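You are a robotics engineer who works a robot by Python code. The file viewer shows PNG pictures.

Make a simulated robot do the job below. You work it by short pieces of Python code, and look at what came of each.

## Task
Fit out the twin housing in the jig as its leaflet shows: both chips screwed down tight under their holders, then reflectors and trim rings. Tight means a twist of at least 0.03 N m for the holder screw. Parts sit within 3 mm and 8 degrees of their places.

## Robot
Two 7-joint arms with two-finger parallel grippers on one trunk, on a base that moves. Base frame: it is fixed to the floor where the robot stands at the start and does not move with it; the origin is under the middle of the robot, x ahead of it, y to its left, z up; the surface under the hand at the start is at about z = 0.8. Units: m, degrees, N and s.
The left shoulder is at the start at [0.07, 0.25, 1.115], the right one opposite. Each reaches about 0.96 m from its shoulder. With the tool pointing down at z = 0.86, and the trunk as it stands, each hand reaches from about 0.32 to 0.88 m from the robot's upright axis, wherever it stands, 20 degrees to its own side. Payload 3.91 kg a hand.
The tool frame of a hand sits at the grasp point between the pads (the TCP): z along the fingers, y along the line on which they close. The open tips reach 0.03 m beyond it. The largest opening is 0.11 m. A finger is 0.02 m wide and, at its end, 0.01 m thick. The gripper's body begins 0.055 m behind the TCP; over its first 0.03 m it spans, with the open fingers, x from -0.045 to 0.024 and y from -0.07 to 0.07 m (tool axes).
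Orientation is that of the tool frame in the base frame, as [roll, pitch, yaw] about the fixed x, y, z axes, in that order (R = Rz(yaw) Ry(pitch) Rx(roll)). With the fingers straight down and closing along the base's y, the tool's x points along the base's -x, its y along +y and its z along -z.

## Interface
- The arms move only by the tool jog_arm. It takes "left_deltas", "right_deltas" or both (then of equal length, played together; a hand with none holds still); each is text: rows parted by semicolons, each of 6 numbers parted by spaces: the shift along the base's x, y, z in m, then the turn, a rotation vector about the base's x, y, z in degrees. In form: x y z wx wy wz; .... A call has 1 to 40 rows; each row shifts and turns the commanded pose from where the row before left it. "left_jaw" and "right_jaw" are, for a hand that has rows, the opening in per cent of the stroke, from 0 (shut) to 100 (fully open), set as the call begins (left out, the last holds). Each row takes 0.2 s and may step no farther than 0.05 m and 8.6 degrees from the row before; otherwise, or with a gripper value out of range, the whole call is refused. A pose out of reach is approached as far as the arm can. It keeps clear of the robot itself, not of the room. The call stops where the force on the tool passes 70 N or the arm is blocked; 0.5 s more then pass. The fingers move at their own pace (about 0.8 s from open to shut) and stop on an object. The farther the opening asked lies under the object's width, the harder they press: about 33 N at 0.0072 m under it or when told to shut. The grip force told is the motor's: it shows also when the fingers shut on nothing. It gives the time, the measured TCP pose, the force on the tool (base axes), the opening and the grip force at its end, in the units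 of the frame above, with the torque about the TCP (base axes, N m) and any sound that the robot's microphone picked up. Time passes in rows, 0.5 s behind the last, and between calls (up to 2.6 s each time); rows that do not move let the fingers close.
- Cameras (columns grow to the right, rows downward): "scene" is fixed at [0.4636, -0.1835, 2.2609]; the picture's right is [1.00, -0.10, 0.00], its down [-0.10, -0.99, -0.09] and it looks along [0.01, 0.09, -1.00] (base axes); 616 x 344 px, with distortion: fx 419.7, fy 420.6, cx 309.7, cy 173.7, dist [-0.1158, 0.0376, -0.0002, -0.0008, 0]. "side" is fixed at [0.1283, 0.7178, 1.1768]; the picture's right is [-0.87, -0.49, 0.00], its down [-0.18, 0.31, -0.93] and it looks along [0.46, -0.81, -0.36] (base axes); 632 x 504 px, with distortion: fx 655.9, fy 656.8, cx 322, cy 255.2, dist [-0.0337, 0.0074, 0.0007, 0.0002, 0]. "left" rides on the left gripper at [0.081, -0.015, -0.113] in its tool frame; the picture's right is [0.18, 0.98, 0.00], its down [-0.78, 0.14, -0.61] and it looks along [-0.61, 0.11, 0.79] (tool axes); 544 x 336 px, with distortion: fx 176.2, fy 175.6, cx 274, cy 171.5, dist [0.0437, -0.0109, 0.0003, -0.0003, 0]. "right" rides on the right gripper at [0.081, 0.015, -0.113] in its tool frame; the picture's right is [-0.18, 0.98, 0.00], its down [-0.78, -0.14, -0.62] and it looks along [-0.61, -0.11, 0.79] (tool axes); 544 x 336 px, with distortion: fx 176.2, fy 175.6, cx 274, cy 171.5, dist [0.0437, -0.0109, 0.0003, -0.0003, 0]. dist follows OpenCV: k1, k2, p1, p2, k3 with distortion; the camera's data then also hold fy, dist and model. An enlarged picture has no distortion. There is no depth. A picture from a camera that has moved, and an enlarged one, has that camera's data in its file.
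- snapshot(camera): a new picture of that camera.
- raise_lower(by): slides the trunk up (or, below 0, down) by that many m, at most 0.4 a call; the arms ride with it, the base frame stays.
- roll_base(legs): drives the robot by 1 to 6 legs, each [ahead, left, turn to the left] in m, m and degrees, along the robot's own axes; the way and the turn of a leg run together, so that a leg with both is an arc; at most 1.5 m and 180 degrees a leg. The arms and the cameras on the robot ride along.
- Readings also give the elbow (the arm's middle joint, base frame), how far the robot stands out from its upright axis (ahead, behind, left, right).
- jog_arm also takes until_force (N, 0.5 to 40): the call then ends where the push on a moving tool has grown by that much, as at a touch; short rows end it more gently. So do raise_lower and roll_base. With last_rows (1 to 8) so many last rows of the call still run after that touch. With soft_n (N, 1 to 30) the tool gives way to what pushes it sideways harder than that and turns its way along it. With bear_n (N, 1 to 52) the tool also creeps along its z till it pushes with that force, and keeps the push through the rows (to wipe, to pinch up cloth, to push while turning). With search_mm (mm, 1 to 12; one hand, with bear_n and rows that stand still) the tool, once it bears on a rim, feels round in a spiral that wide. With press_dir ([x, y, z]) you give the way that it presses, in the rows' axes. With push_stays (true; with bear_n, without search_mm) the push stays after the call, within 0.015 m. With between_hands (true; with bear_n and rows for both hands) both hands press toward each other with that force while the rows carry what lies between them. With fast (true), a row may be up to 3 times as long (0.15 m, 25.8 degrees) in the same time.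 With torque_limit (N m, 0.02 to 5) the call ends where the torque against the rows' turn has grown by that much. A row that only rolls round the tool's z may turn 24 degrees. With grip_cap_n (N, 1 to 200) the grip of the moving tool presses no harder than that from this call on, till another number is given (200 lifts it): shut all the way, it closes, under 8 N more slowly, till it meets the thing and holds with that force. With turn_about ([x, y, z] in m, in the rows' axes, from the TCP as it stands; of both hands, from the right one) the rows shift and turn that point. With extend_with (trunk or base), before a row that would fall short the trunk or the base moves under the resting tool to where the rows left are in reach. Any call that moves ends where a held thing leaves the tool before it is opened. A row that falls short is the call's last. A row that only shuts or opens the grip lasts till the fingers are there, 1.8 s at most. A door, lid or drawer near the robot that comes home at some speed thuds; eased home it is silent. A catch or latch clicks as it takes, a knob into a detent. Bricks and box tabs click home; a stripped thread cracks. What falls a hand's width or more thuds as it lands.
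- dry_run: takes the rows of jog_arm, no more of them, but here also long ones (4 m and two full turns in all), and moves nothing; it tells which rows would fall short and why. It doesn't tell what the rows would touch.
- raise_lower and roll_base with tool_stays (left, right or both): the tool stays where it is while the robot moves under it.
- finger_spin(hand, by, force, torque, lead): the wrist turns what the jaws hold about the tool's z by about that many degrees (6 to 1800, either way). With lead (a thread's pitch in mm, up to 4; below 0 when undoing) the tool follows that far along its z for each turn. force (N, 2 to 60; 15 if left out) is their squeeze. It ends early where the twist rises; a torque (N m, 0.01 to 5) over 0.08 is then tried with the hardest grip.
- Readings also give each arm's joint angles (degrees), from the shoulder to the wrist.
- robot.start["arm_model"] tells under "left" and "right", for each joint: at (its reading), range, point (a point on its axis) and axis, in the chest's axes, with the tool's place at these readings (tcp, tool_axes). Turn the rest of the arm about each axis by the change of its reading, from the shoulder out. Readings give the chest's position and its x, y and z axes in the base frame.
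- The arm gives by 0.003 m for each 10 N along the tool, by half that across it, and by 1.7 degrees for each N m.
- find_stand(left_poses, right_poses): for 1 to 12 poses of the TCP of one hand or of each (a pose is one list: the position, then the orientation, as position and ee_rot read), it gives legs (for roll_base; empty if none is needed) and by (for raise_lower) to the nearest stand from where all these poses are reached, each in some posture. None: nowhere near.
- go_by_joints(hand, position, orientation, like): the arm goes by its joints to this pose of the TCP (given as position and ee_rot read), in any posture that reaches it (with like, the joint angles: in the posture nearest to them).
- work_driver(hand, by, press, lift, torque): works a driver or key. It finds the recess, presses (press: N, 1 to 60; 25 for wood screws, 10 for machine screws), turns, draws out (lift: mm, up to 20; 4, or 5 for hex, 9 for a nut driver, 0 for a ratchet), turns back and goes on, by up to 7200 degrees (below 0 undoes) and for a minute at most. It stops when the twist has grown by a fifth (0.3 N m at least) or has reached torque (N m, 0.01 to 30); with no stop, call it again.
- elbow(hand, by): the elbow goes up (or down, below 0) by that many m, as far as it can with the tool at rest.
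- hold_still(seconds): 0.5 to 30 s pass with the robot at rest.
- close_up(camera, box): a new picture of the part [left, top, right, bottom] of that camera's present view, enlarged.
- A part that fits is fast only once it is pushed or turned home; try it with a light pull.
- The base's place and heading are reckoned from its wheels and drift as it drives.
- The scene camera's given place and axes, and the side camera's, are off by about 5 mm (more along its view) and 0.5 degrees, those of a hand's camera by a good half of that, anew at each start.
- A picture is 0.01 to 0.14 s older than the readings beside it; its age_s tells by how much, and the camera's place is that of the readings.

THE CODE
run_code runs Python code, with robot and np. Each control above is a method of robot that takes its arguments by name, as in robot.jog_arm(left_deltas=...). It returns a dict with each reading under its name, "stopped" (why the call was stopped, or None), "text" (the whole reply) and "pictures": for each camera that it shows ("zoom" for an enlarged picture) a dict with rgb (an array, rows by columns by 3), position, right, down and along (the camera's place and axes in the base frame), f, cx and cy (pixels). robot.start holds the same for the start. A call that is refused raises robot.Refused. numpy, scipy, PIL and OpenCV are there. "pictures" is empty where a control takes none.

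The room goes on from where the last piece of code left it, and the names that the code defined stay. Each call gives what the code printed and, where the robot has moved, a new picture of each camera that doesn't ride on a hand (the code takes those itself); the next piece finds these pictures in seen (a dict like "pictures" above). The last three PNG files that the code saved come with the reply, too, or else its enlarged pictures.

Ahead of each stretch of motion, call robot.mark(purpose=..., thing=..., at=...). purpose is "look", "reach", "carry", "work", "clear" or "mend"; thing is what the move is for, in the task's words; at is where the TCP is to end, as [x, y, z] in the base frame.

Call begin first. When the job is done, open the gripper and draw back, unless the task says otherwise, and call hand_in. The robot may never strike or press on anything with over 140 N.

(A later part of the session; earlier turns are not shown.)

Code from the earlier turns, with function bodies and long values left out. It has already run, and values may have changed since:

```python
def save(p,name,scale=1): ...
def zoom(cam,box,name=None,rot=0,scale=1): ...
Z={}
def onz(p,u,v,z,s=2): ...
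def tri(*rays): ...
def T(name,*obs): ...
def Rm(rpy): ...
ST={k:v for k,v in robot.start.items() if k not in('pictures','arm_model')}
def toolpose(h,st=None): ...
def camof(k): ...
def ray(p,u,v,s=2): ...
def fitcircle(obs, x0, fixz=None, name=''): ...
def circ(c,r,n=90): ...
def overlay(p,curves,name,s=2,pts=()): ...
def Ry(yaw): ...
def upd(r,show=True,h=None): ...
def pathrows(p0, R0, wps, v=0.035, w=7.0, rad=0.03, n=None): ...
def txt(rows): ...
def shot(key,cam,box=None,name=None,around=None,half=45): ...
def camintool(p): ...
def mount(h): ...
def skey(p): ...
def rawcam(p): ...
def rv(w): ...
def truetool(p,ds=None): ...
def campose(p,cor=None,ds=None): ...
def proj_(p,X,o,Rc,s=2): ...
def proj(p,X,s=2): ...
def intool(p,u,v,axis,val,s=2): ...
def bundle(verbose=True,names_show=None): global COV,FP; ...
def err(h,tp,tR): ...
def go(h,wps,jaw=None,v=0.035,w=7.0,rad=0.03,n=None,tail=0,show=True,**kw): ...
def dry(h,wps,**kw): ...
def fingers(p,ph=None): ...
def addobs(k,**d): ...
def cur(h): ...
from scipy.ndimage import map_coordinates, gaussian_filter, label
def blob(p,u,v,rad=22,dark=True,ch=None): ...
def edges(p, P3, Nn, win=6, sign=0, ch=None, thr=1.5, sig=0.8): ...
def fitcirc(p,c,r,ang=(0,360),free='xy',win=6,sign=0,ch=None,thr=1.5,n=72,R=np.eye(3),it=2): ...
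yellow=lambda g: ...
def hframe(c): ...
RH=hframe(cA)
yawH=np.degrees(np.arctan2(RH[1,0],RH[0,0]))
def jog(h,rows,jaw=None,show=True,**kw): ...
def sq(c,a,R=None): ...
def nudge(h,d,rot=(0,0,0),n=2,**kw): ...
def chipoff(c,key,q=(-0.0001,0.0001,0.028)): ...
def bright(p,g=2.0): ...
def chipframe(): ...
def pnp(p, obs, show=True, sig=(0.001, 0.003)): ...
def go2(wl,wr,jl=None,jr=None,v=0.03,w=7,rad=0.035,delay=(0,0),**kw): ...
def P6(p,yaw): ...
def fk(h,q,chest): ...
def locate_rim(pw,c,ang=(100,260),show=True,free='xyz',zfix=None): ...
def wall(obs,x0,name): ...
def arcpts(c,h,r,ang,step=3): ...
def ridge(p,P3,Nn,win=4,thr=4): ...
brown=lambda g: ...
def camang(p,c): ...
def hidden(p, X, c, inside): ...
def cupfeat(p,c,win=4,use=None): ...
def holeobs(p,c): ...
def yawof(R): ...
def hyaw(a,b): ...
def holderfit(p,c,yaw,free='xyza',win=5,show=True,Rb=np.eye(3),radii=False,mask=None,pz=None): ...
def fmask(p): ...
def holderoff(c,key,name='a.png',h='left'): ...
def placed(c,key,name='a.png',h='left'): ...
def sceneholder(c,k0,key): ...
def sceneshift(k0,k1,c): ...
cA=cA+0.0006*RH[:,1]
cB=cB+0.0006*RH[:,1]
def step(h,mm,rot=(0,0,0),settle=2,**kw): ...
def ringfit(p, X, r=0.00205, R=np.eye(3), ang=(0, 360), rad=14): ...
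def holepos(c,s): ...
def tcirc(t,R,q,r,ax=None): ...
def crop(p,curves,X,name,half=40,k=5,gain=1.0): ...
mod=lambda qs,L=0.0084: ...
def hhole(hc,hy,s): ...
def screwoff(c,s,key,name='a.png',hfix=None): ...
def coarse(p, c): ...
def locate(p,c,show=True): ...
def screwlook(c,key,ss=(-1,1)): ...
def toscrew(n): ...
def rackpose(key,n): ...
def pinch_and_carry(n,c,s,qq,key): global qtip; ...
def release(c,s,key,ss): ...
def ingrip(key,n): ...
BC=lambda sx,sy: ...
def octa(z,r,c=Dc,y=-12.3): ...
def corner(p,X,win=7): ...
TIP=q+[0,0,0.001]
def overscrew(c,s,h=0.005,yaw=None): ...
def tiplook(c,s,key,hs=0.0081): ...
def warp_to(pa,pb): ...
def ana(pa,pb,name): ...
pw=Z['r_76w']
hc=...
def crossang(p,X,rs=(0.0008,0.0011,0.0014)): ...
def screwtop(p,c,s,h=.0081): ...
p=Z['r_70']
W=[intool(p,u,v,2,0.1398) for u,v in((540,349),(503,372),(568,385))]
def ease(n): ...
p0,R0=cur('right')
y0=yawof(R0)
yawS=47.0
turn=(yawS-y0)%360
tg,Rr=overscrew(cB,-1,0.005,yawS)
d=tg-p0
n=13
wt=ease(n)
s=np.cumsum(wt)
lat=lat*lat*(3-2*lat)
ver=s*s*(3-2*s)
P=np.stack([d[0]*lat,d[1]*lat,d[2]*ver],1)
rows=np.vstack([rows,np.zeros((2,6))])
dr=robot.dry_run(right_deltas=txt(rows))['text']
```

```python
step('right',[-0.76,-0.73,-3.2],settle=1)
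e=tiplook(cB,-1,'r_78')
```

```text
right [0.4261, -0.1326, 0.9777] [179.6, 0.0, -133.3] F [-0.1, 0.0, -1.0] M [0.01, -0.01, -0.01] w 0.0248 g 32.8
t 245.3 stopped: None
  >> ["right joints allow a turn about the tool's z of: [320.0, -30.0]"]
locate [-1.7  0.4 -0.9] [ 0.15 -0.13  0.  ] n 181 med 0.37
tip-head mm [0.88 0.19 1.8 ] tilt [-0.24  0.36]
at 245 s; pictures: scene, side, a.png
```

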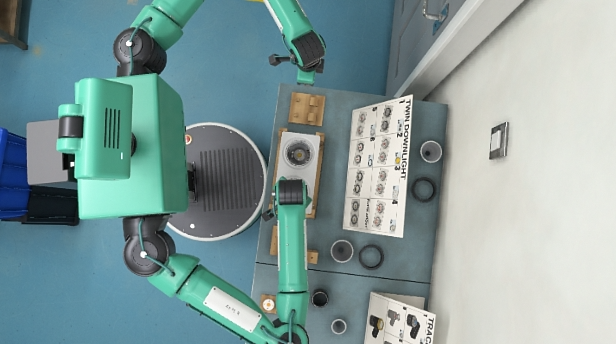

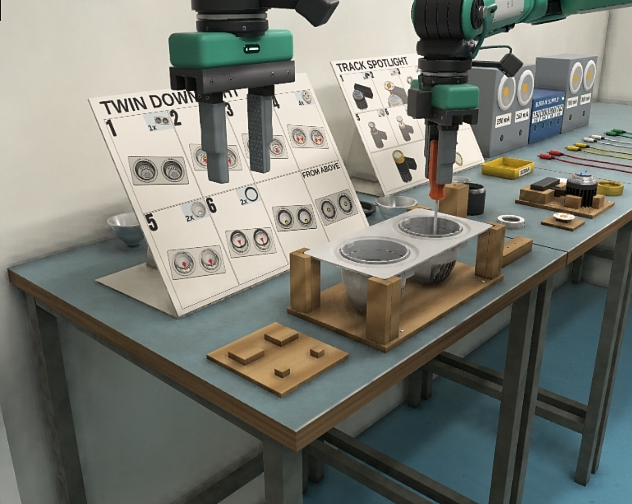

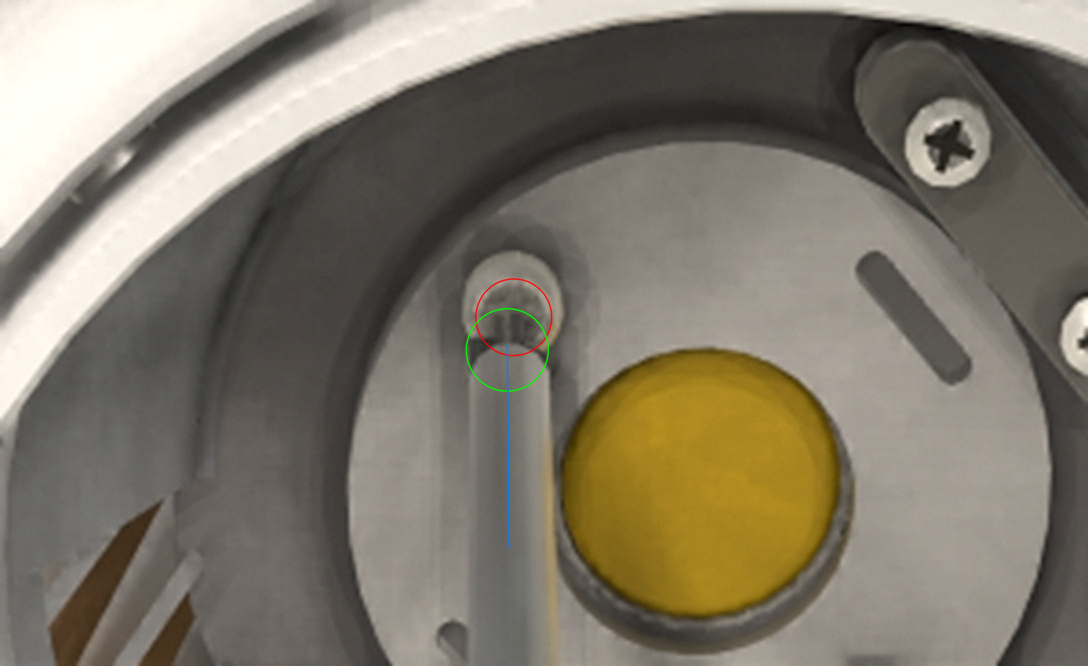

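```python
robot.mark(purpose='work',thing='holder screw',at=[float(x) for x in overscrew(cB,-1,-0.002)[0]])
jog('right',[[-.0008,-.0002,-.0005,0,0,0]]+[[0]*6]*4,bear_n=6)
print(ST.get('right_mean force'))
e=tiplook(cB,-1,'r_79')
```

```text
right [0.4235, -0.1314, 0.9745] [179.7, -0.3, -133.3] F [0.1, -0.1, 3.6] M [-0.16, 0.06, 0.0] w 0.0248 g 33.1
t 246.6 stopped: None
  >> ["right joints allow a turn about the tool's z of: [320.0, -30.0]"]
[0.01, -0.38, 5.52]
locate [ 0.1  0.2 -0.4] [ 0.22 -0.16 -0.  ] n 169 med 0.42
tip-head mm [-0.05 -0.2  -0.88] tilt [-0.27  0.15]
at 247 s; pictures: scene, side, a.png
```

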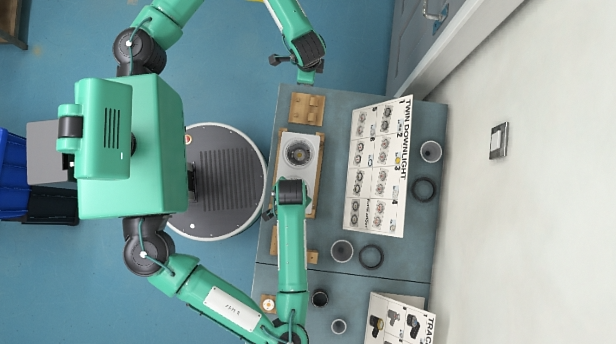

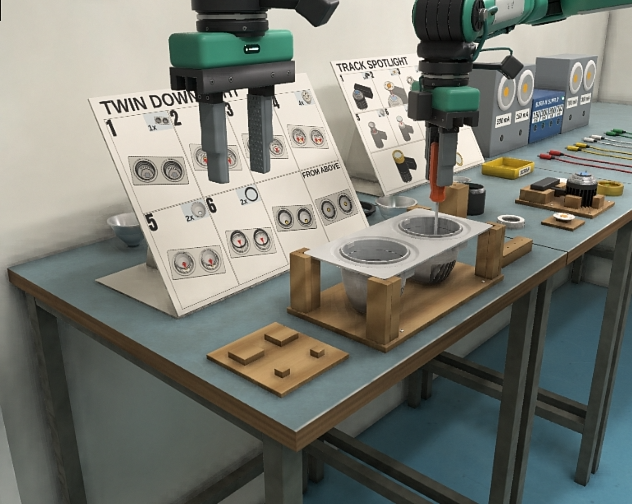

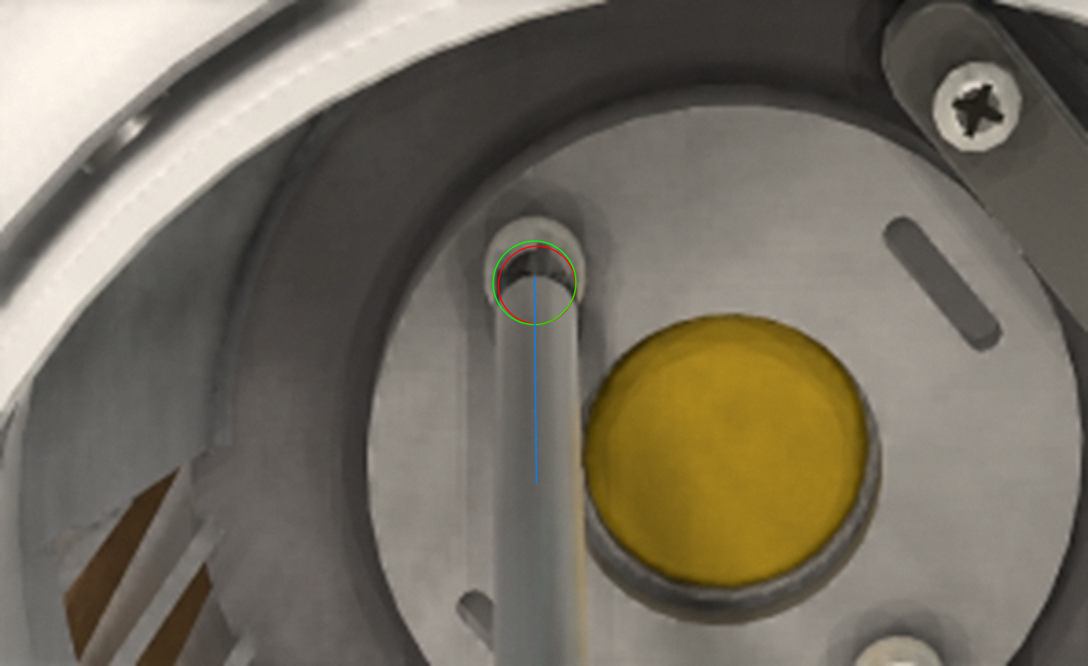

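```python
LOG=[]
def latF():
    M=np.array(ST['right_moment']); return np.array([-M[1],M[0],0])/0.1408
def turn(deg,n=None,shift=(0,0,0),press=9,tq=0.1,lead=0):
    t,R=cur('right'); n=n or int(np.ceil(abs(deg)/22.6))
    rows=np.zeros((n,6)); rows[:,5]=-deg/n; rows[:,:3]=np.array(shift)/n
    if lead: rows=np.vstack([np.zeros((lead,6)),rows])
    return jog('right',rows,bear_n=press,torque_limit=tq,turn_about=[float(x) for x in R@TIP])
print(latF())
try:
    r=turn(90,shift=latF()*0.0004,lead=1)
except robot.Refused as ex: print('refused',ex)
print(latF(),ST['right_joint angles'],ST['right_elbow'])
e=tiplook(cB,-1,'r_80')
```

```text
[-0.4261 -1.1364  0.    ]
right [0.4227, -0.1323, 0.974] [179.6, -0.3, 136.9] F [-0.2, -0.5, 7.2] M [0.0, 0.02, 0.02] w 0.0248 g 33.6
t 248.1 stopped: None
  >> ["right joints allow a turn about the tool's z of: [230.0, -120.0]"]
[-0.142  0.     0.   ] [75.0, 41.9, -88.0, 127.6, -104.0, 89.9, -51.5] [0.3711, -0.5001, 1.1691]
locate [-1.1  0.9 -1.3] [-0.01 -0.16  0.  ] n 232 med 0.38
tip-head mm [-0.12  0.17 -1.23] tilt [0.29 0.48]
at 248 s; pictures: scene, side, a.png
```

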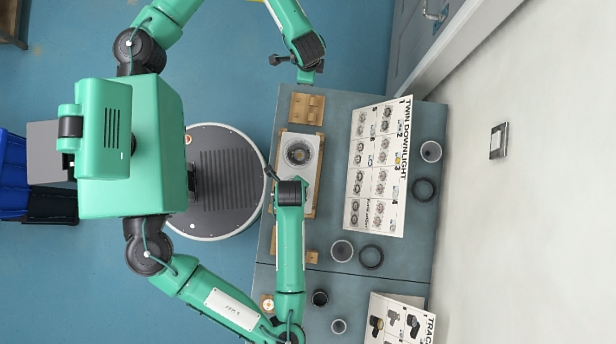

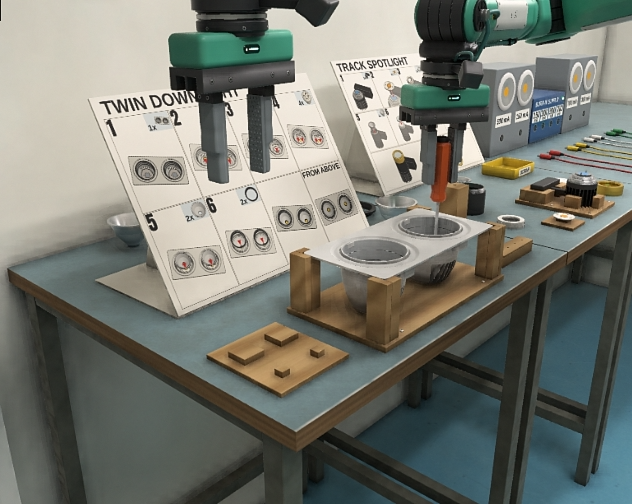

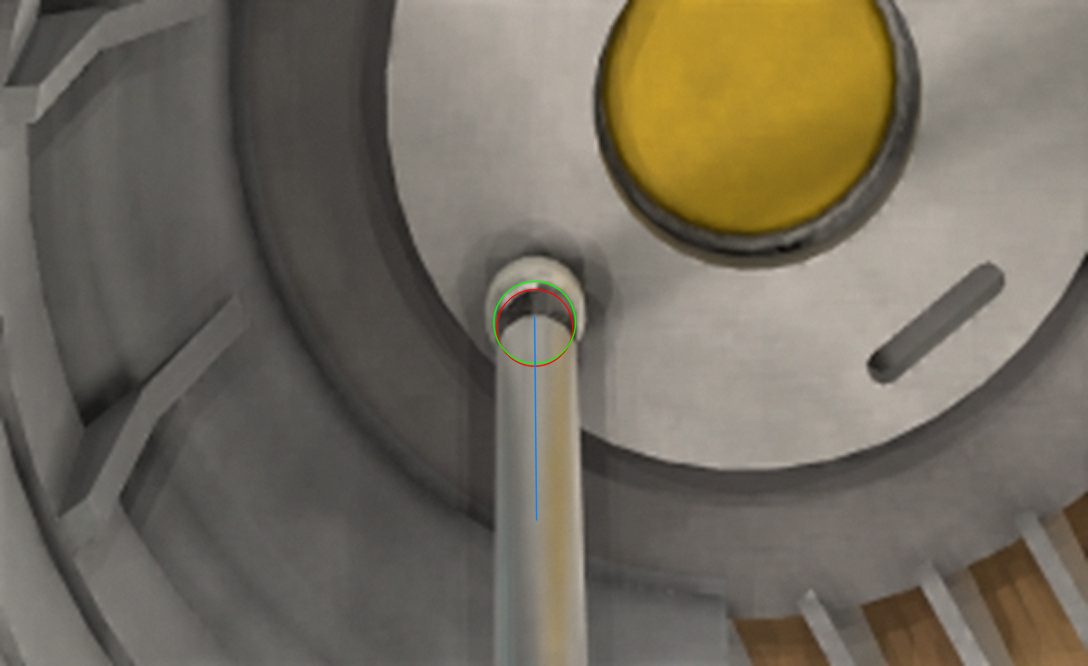

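```python
r=turn(180)
print(latF(),ST['right_joint angles'],ST['right_elbow'])
e=tiplook(cB,-1,'r_81')
```

```text
right [0.4239, -0.1306, 0.9748] [179.3, -0.2, -42.9] F [-0.6, -0.8, 9.0] M [-0.23, 0.02, 0.0] w 0.0248 g 33.0
t 250.3 stopped: None
  >> ["right joints allow a turn about the tool's z of: [50.0, -300.0]"]
[-0.142  -1.6335  0.    ] [59.2, 38.4, -70.6, 126.8, -109.7, 103.9, 124.8] [0.3534, -0.4828, 1.0875]
locate [-1.7  0.3 -0.4] [ 0.05 -0.03  0.  ] n 165 med 0.4
tip-head mm [ 0.09 -0.1  -1.48] tilt [-0.26 -0.58]
at 250 s; pictures: scene, side, a.png
```

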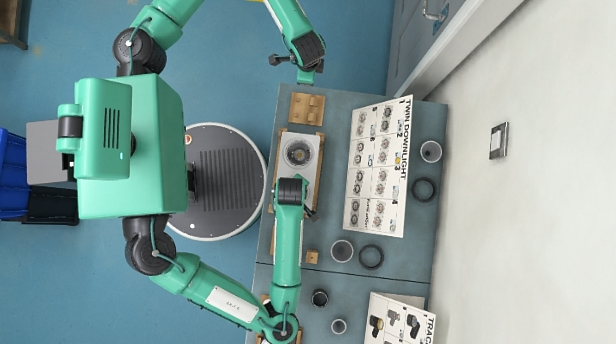

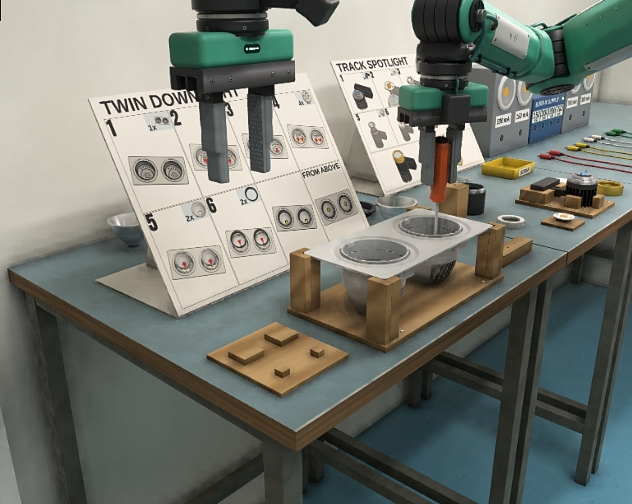

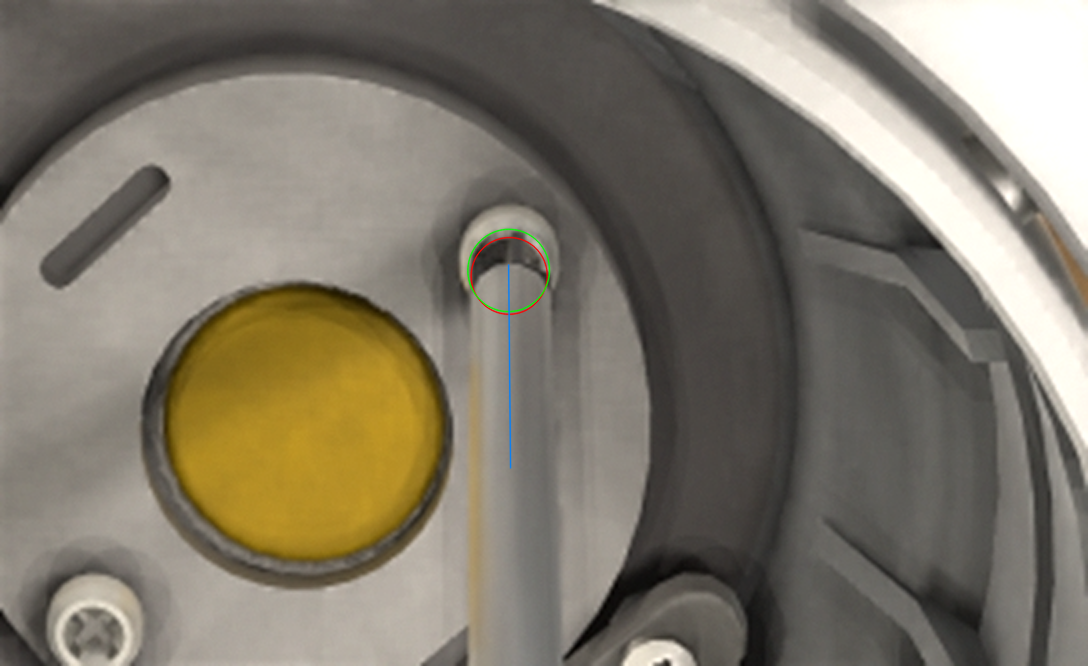

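```python
NK=[81]
def look(c,s,hs=0.0081):
    NK[0]+=1; key='r_%d'%NK[0]
    pw=shot(key+'w','right',around=c+[0,0,0.04],half=70); p=shot(key,'right',around=holepos(c,s)+[0,0,0.012],half=20)
    t,R=locate([pw],c,show=False); tip=t+R@TIP; X=holepos(c,s)+[0,0,hs]; e=tip-X
    print('   tip-head',np.round(e*1000,2),'tilt',np.round(np.degrees(R[:2,2]),2),'yaw %.1f'%yawof(R),'side',np.round(latF()[:2],1),'Fz',ST['right_force'][2],'Mz',ST['right_moment'][2],'t',ST['time_s'])
    overlay(bright(p,1.3),[circ(X,.00205),circ(t+R@(TIP-[0,0,.001]),.0022)],'a.png'); return e,t,R
def qjog(rows,**kw):
    r=jog('right',rows,show=False,**kw)
    ex=[l for l in r['text'].split('\n') if not l.startswith(('left_','right_','time_s','trunk travel','robot x','stands out','chest ','right joints allow'))]
    if ex or r['stopped']: print('   >>',r['stopped'],ex)
    return r
def back(R,deg=270,lift=0.006,tilt=(0,0),shift=(0,0,0)):
    n=int(np.ceil(deg/22.6)); rows=np.zeros((n+3,6)); rows[:2,2]=lift/2; rows[1,3:5]=tilt; rows[2:2+n,5]=deg/n; rows[2:2+n,:3]=np.array(shift)/n
    return qjog(rows,turn_about=[float(x) for x in R@TIP])
def seat(e,press=6):
    return qjog([[-e[0],-e[1],-max(e[2]-0.0012,0),0,0,0]]+[[0]*6]*3,bear_n=press)
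def stroke(R,deg=270,shift=(0,0,0),press=9,tq=0.1):
    n=int(np.ceil(deg/22.6)); rows=np.zeros((n,6)); rows[:,5]=-deg/n; rows[:,:3]=np.array(shift)/n; rows[0,:3]+=latF()*0.0004
    return qjog(rows,bear_n=press,torque_limit=tq,turn_about=[float(x) for x in R@TIP])
t,R=cur('right')
back(R,tilt=(0.22,-0.3)); hs=0.0076
e,t,R=look(cB,-1,hs)
if np.linalg.norm(e[:2])<0.0016 and e[2]>0.0003:
    seat(e); e,t,R=look(cB,-1,hs)
    if np.linalg.norm(e[:2])<0.0006:
        r=stroke(R,shift=(0,-0.0007,0)); e,t,R=look(cB,-1,hs)
```

```text
tip-head [ 1.47 -0.06  1.52] tilt [0.09 0.15] yaw 46.8 side [-0.1  0.2] Fz -0.8 Mz -0.03 t 253.8
   tip-head [ 0.09  0.04 -0.86] tilt [0.12 0.23] yaw 46.7 side [ 0.1 -0.1] Fz 7.2 Mz -0.02 t 254.7
   tip-head [ 0.19 -0.16 -1.42] tilt [0.08 0.07] yaw 137.1 side [-0.   0.1] Fz 9.3 Mz -0.02 t 257.9
at 258 s; pictures: scene, side, a.png
```

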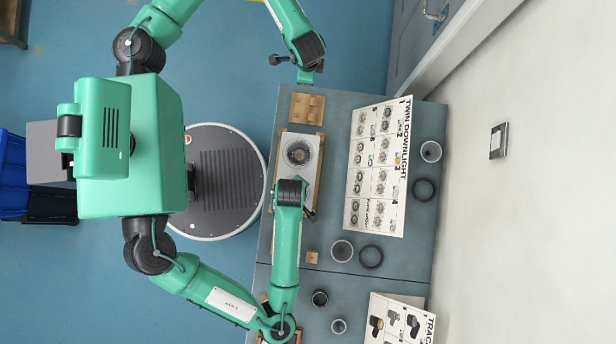

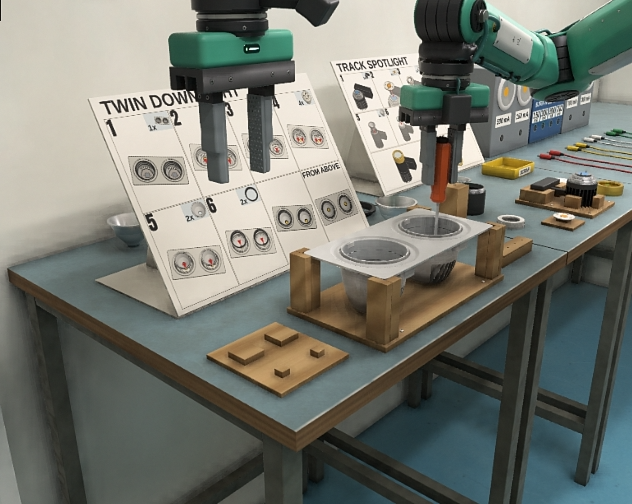

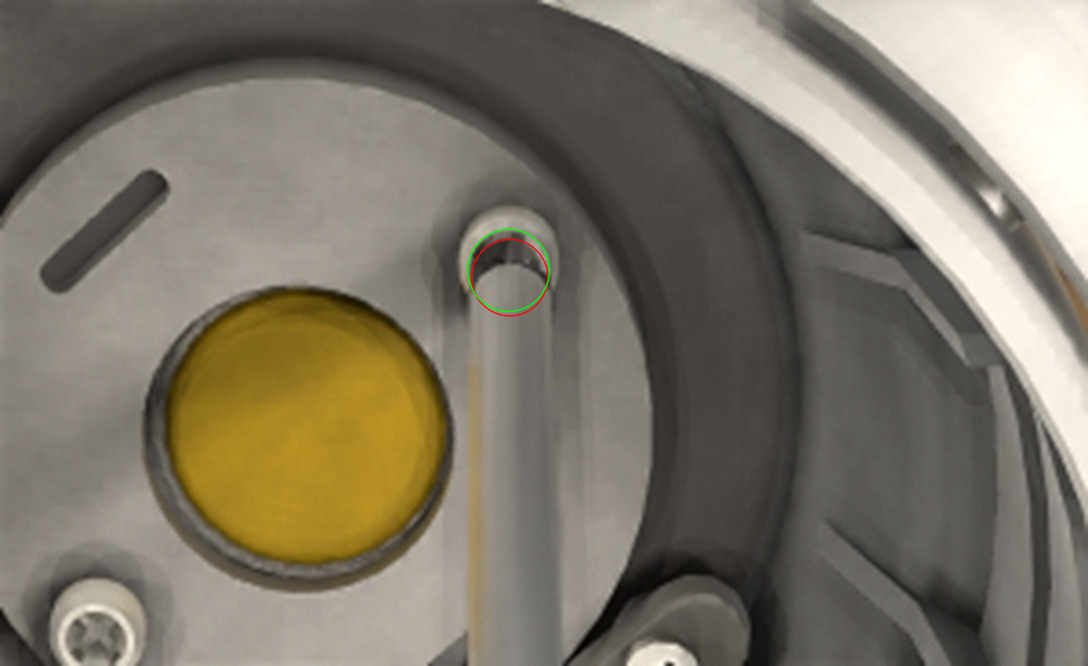

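```python
FFB=np.array([-0.0008,0.0006,0]); FFS=np.array([0,-0.0007,0])
def cycles(c,s,hs,R,nmax=4,first=False,e=None):
    global FFB
    for i in range(nmax):
        if not(first and i==0):
            back(R,shift=FFB,lift=0.0062); e,t,R=look(c,s,hs); FFB=FFB-0.4*np.array([e[0],e[1],0])
        if np.linalg.norm(e[:2])>0.0022 or e[2]<0.0003: print('off; stop'); return hs,R,None
        seat(e); e,t,R=look(c,s,hs)
        if np.linalg.norm(e[:2])>0.0007: print('not seated; stop'); return hs,R,None
        r=stroke(R,shift=FFS); e,t,R=look(c,s,hs); hs=hs+e[2]+0.001; print('stroke',i,'head now %.2f'%(hs*1000))
        if r['stopped'] or abs(yawof(R)-137)>4 or np.linalg.norm(e[:2])>0.0008: return hs,R,r
    return hs,R,r
hs,R,r=cycles(cB,-1,0.0072,R,4)
print(r['text'] if r else None)
```

```text
tip-head [-0.17  0.86  2.  ] tilt [-0.1  -0.11] yaw 46.7 side [-0.  -0.1] Fz -0.1 Mz 0.0 t 261.0
   tip-head [ 0.79  0.09 -0.18] tilt [-0.06 -0.04] yaw 46.6 side [-0.3  0.3] Fz 7.5 Mz -0.02 t 262.0
not seated; stop
None
at 262 s; pictures: scene, side, a.png
```

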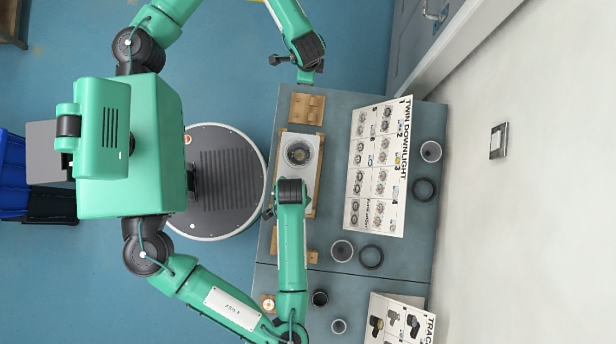

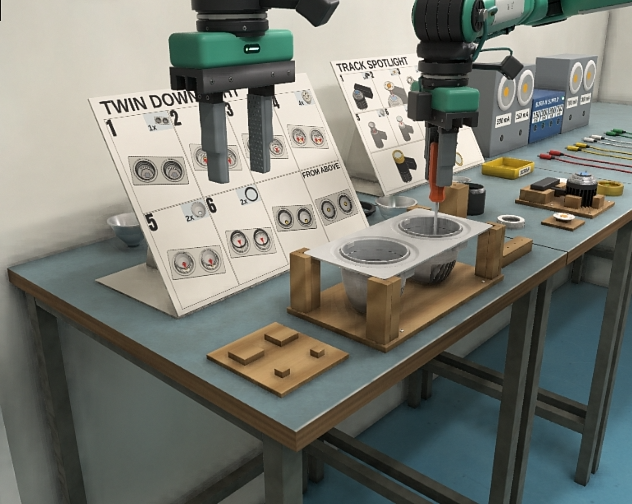

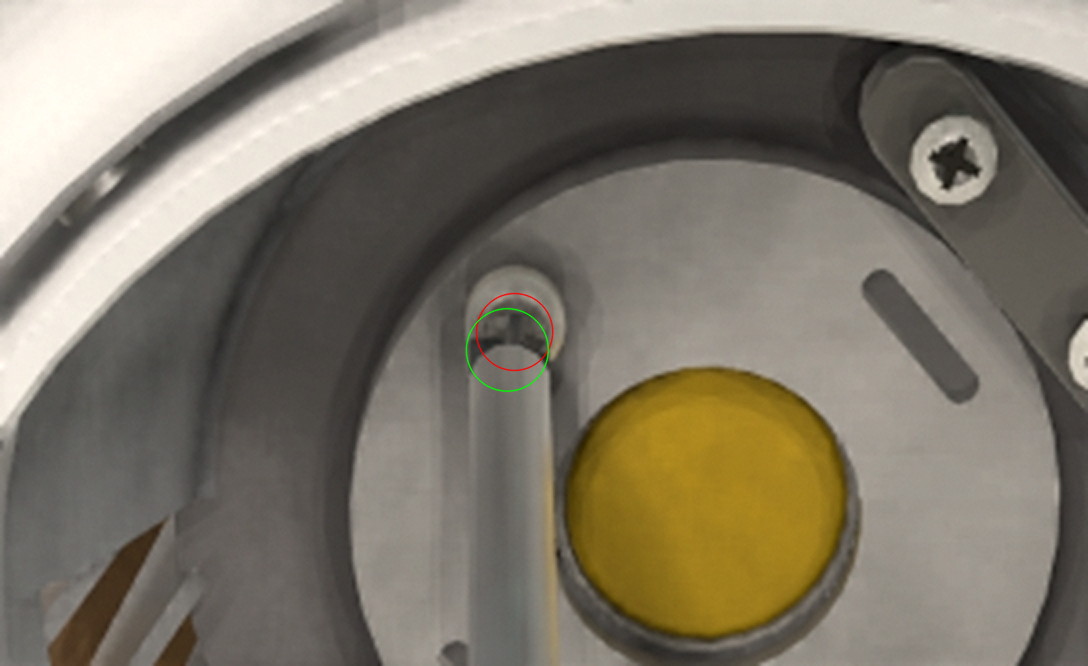

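```python
def nudge(e):
    d=-1.3*np.array([e[0],e[1],0])
    return qjog([list(d)+[0,0,0]]+[[0]*6]*2,bear_n=3)
def cycles(c,s,hs,R,nmax=4,start='back',e=None):
    global FFB
    r=None
    for i in range(nmax):
        st=start if i==0 else 'back'
        if st=='back':
            back(R,shift=FFB,lift=0.0062); e,t,R=look(c,s,hs); FFB=FFB-0.3*np.array([e[0],e[1],0])
        if st in('back','seat'):
            if np.linalg.norm(e[:2])>0.0025 or e[2]<0.0003: print('off; stop'); return hs,R,None,e
            seat(e); e,t,R=look(c,s,hs)
        for k in range(2):
            if 0.00045<np.linalg.norm(e[:2])<0.0018 and e[2]>-0.0015: nudge(e); e,t,R=look(c,s,hs)
        if np.linalg.norm(e[:2])>0.00055: print('not seated; stop'); return hs,R,None,e
        r=stroke(R,shift=FFS); e,t,R=look(c,s,hs); hs=hs+e[2]+0.001; print('stroke',i,'head now %.2f'%(hs*1000))
        if r['stopped'] or abs(yawof(R)-137)>4 or np.linalg.norm(e[:2])>0.0008: return hs,R,r,e
    return hs,R,r,e
e=np.array([0.00079,0.00009,-0.00018])
hs,R,r,e=cycles(cB,-1,hs,R,4,'nudge',e)
print(r['text'] if r else None)
```

```text
tip-head [ 0.82  0.03 -0.24] tilt [0.28 0.08] yaw 46.6 side [1.4 0.8] Fz 1.7 Mz -0.01 t 262.8
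   tip-head [-0.43 -0.23 -0.65] tilt [ 0.32 -0.12] yaw 46.6 side [ 1.6 -0.1] Fz 2.5 Mz 0.04 t 263.6
   tip-head [ 0.1  -0.27 -1.31] tilt [0.54 0.67] yaw 136.8 side [1.2 1.8] Fz 9.0 Mz 0.01 t 266.8
stroke 0 head now 6.89
   tip-head [-2.08  0.35  1.49] tilt [0.06 0.11] yaw 46.9 side [0.1 0.1] Fz -0.4 Mz 0.0 t 270.0
   tip-head [-0.86  0.43 -0.38] tilt [-0.19  0.14] yaw 46.7 side [-0.8 -0.1] Fz 5.3 Mz -0.03 t 271.2
   tip-head [ 0.41  0.04 -0.48] tilt [-0.3   0.26] yaw 46.8 side [-1.3  0.4] Fz 2.0 Mz -0.02 t 272.0
   tip-head [ 0.17 -0.15 -1.26] tilt [0.08 0.09] yaw 136.9 side [-0.1 -0.9] Fz 9.8 Mz -0.01 t 275.1
stroke 1 head now 6.64
   tip-head [0.59 0.23 1.63] tilt [-0.03  0.22] yaw 47.0 side [-0.1 -0.2] Fz -0.7 Mz -0.02 t 278.4
   tip-head [ 0.65 -0.09 -0.39] tilt [-0.06  0.04] yaw 46.9 side [-0.2 -0.7] Fz 5.2 Mz 0.0 t 279.4
   tip-head [ 0.64 -0.05 -0.34] tilt [0.21 0.03] yaw 46.8 side [ 1.1 -0.6] Fz 1.7 Mz 0.01 t 280.2
   tip-head [-0.46  0.03 -0.5 ] tilt [0.22 0.11] yaw 46.9 side [ 0.6 -0.6] Fz 1.1 Mz 0.0 t 281.0
   >> stopped in row 11 (right hand): the torque grew by the amount asked; the commanded pose is now the measured one ['stopped in row 11 (right hand): the torque grew by the amount asked; the commanded pose is now the measured one']
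   tip-head [ 0.32 -0.02 -2.14] tilt [ 0.08 -0.15] yaw -178.7 side [ 0.9 -0.1] Fz -0.3 Mz -0.01 t 285.4
stroke 2 head now 5.49
time_s: 285.4
left_position: [0.5007, 0.2216, 1.0509]
left_ee_rot: [-179.6, -0.3, 167.7]
left_force: [0.0, -0.8, 0.0]
left_moment: [-0.01, 0.01, 0.02]
left_grip_width: 0.0422
left_grasp_force: 0.0
left_joint angles: [90.7, 52.1, -92.3, 118.5, -90.2, 88.1, -125.9]
left_elbow: [0.3288, 0.5557, 1.2541]
right_position: [0.4233, -0.1328, 0.9722]
right_ee_rot: [179.7, 0.0, 1.3]
right_force: [0.8, -0.8, -0.3]
right_moment: [-0.02, -0.13, -0.01]
right_grip_width: 0.0248
right_grasp_force: 32.6
right_joint angles: [60.4, 39.7, -73.2, 127.3, -110.1, 101.1, 81.0]
right_elbow: [0.3506, -0.4913, 1.1003]
right joints allow a turn about the tool's z of: [90.0, -260.0]
trunk travel left (down, up): [-0.688, 0.252]
robot x, y, heading: [0.0003, -0.0052, 0.0]
stands out: [0.554, 0.29, 0.624, 0.567]
chest position: [0.0048, -0.0006, 1.2513]
chest axes: [[1.0, 0.0, -0.0037], [0.0, 1.0, -0.0004], [0.0037, 0.0004, 1.0]]
stopped in row 11 (right hand): the torque grew by the amount asked; the commanded pose is now the measured one
at 286 s; pictures: scene, side, a.png
```

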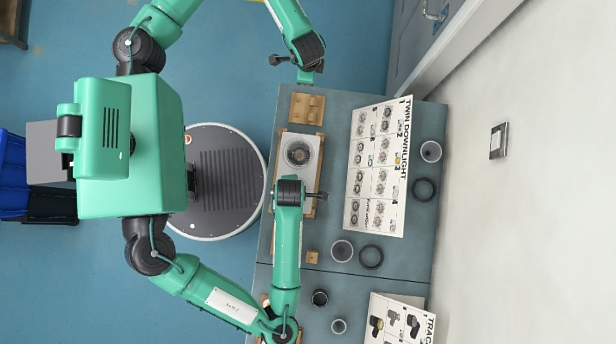

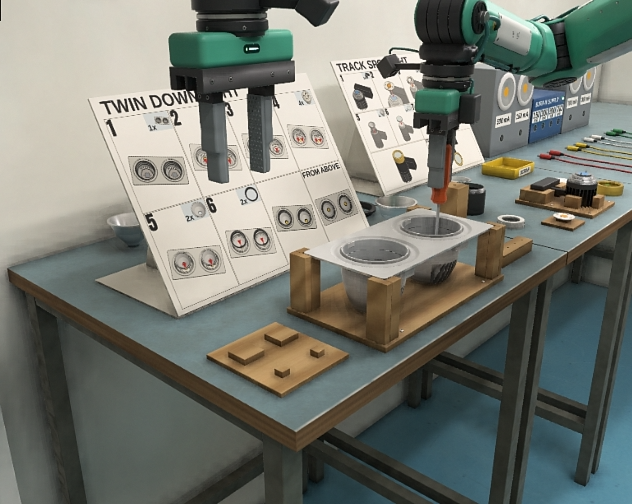

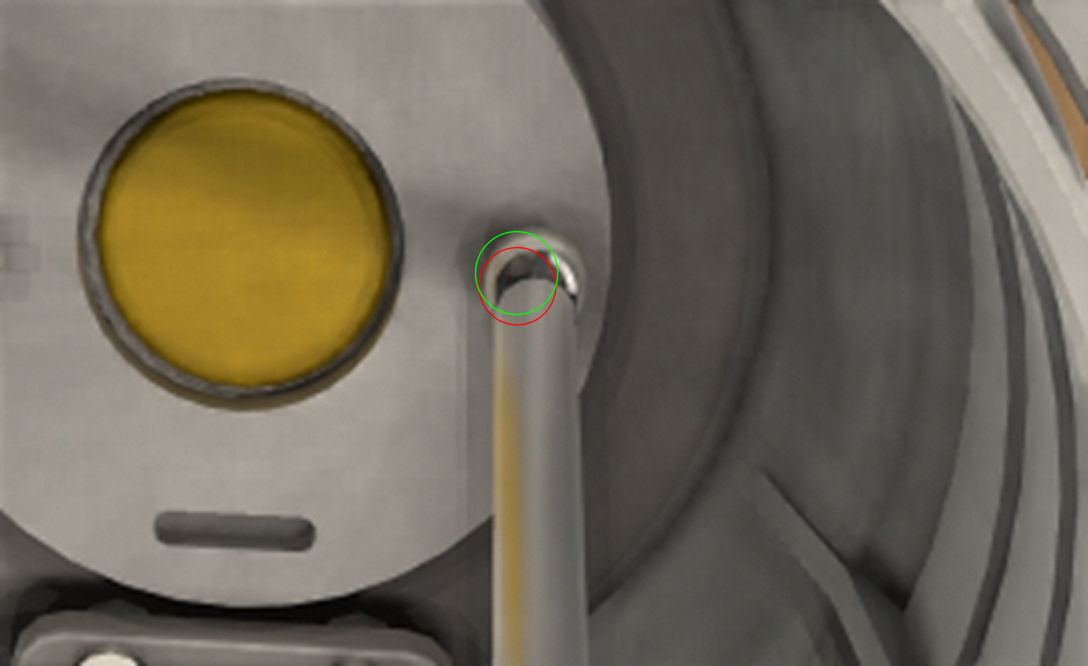

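```python
e,t,R=look(cB,-1,0.0061)
p=Z['r_%d'%NK[0]]; save(bright(p,1.3),'b.png',2)
p=shot('l_B1','left',around=holepos(cB,-1)+[0,0,.006],half=16,name='c.png')
```

```text
tip-head [ 0.29 -0.   -1.6 ] tilt [ 0.07 -0.17] yaw -178.7 side [ 0.9 -0.1] Fz -0.3 Mz -0.01 t 285.4
at 286 s; pictures: a.png, b.png, c.png
```

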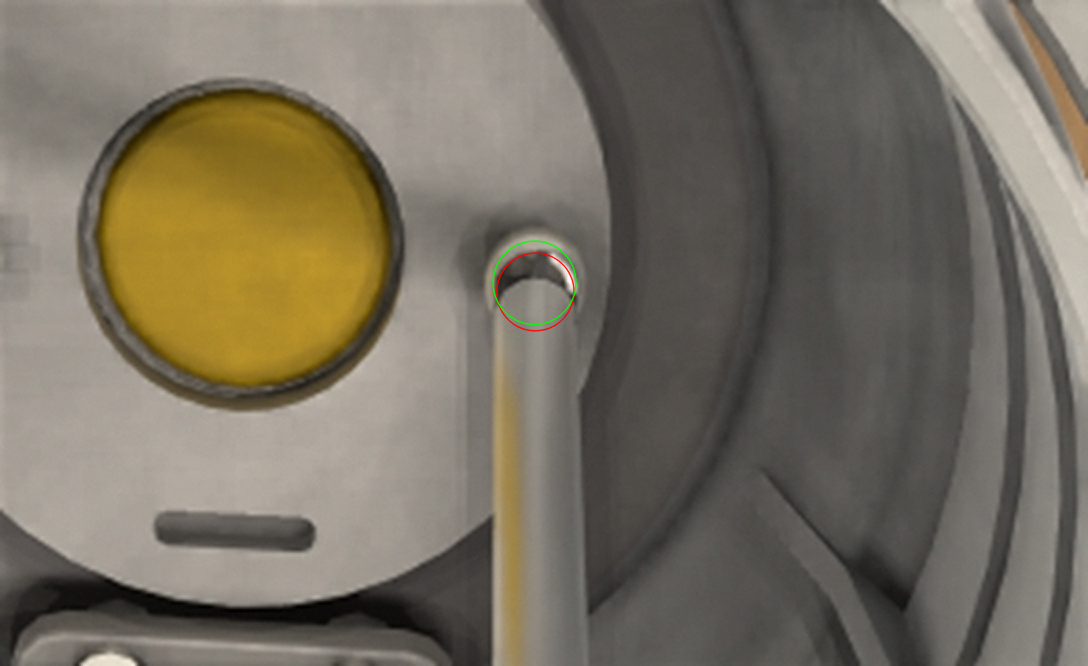

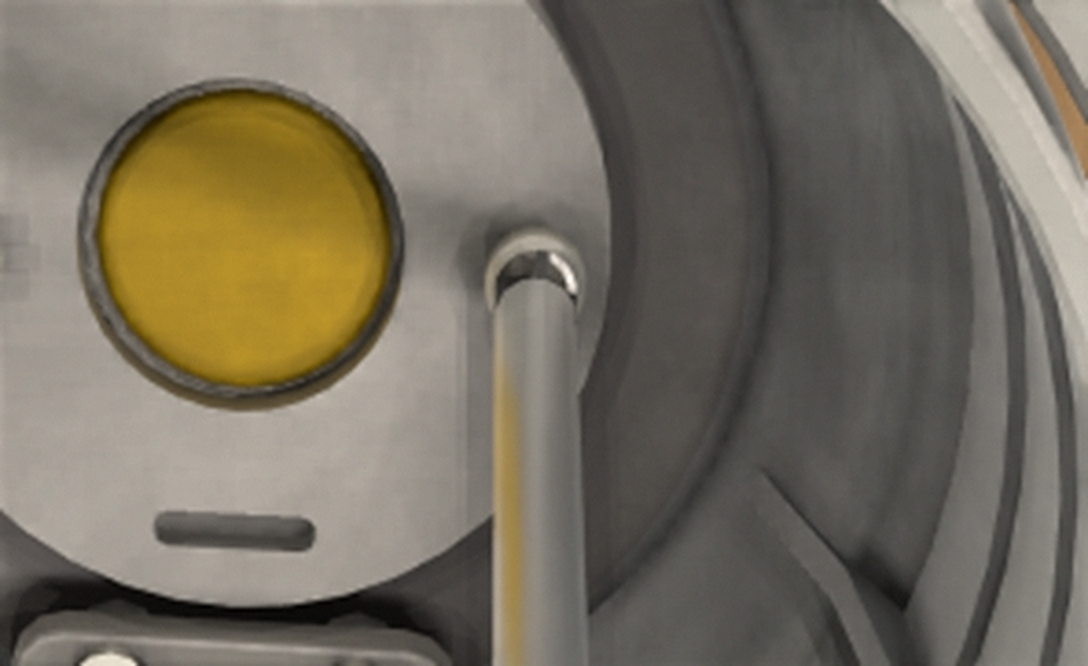

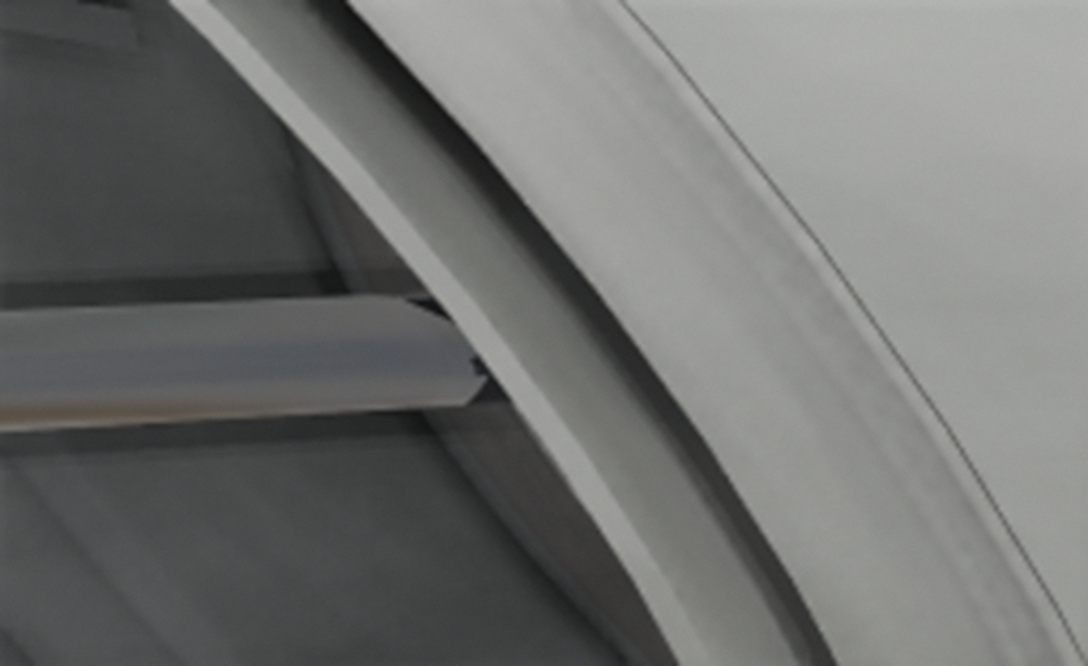

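```python
rows=np.zeros((9,6)); rows[2:8,5]=-2.0; rows[0,:3]=latF()*0.0006
r=jog('right',rows,bear_n=9,torque_limit=0.12,turn_about=[float(x) for x in R@TIP])
e,t,R=look(cB,-1,0.0061)
```

```text
right [0.4241, -0.1316, 0.9712] [179.6, 0.2, -10.1] F [-0.6, -0.2, 7.6] M [-0.05, 0.08, 0.02] w 0.0248 g 33.1
t 289.2 stopped: None
  >> ["right joints allow a turn about the tool's z of: [80.0, -270.0]"]
   tip-head [ 0.25  0.   -1.76] tilt [-0.32 -0.4 ] yaw 169.8 side [-0.6 -0.4] Fz 7.6 Mz 0.02 t 289.2
at 289 s; pictures: scene, side, a.png
```

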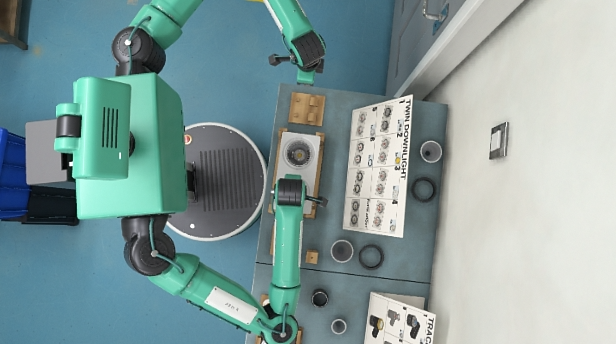

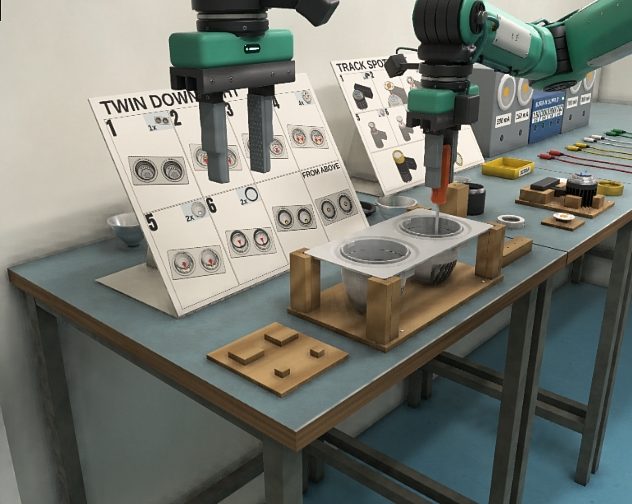

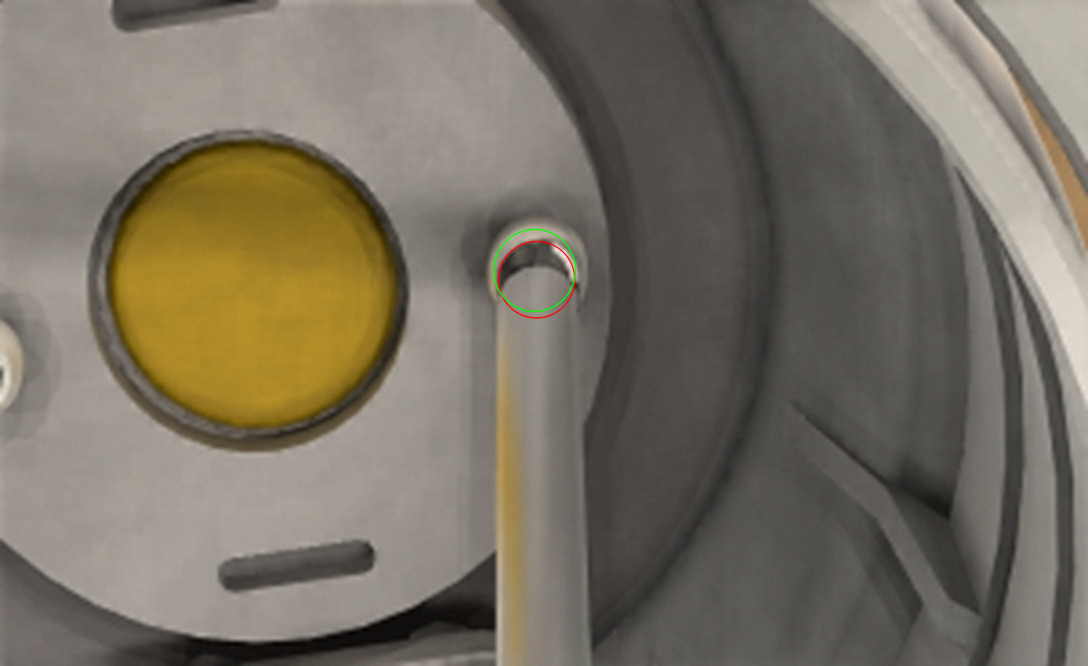

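```python
rows=np.zeros((5,6)); rows[:4,5]=-4.0; rows[0,:3]=latF()*0.0005
r=jog('right',rows,bear_n=10,torque_limit=0.12,turn_about=[float(x) for x in R@TIP])
e,t,R=look(cB,-1,0.0061)
```

```text
right [0.4225, -0.1327, 0.9726] [-179.9, 0.1, -26.5] F [-1.8, -0.6, 20.7] M [-0.12, 0.37, 0.03] w 0.0248 g 32.6
t 291.4 stopped: None
  >> ["right joints allow a turn about the tool's z of: [70.0, -280.0]"]
   tip-head [ 0.41 -0.11 -1.78] tilt [0.08 0.09] yaw 153.6 side [-2.6 -0.9] Fz 20.7 Mz 0.03 t 291.4
at 293 s; pictures: scene, side, a.png
```

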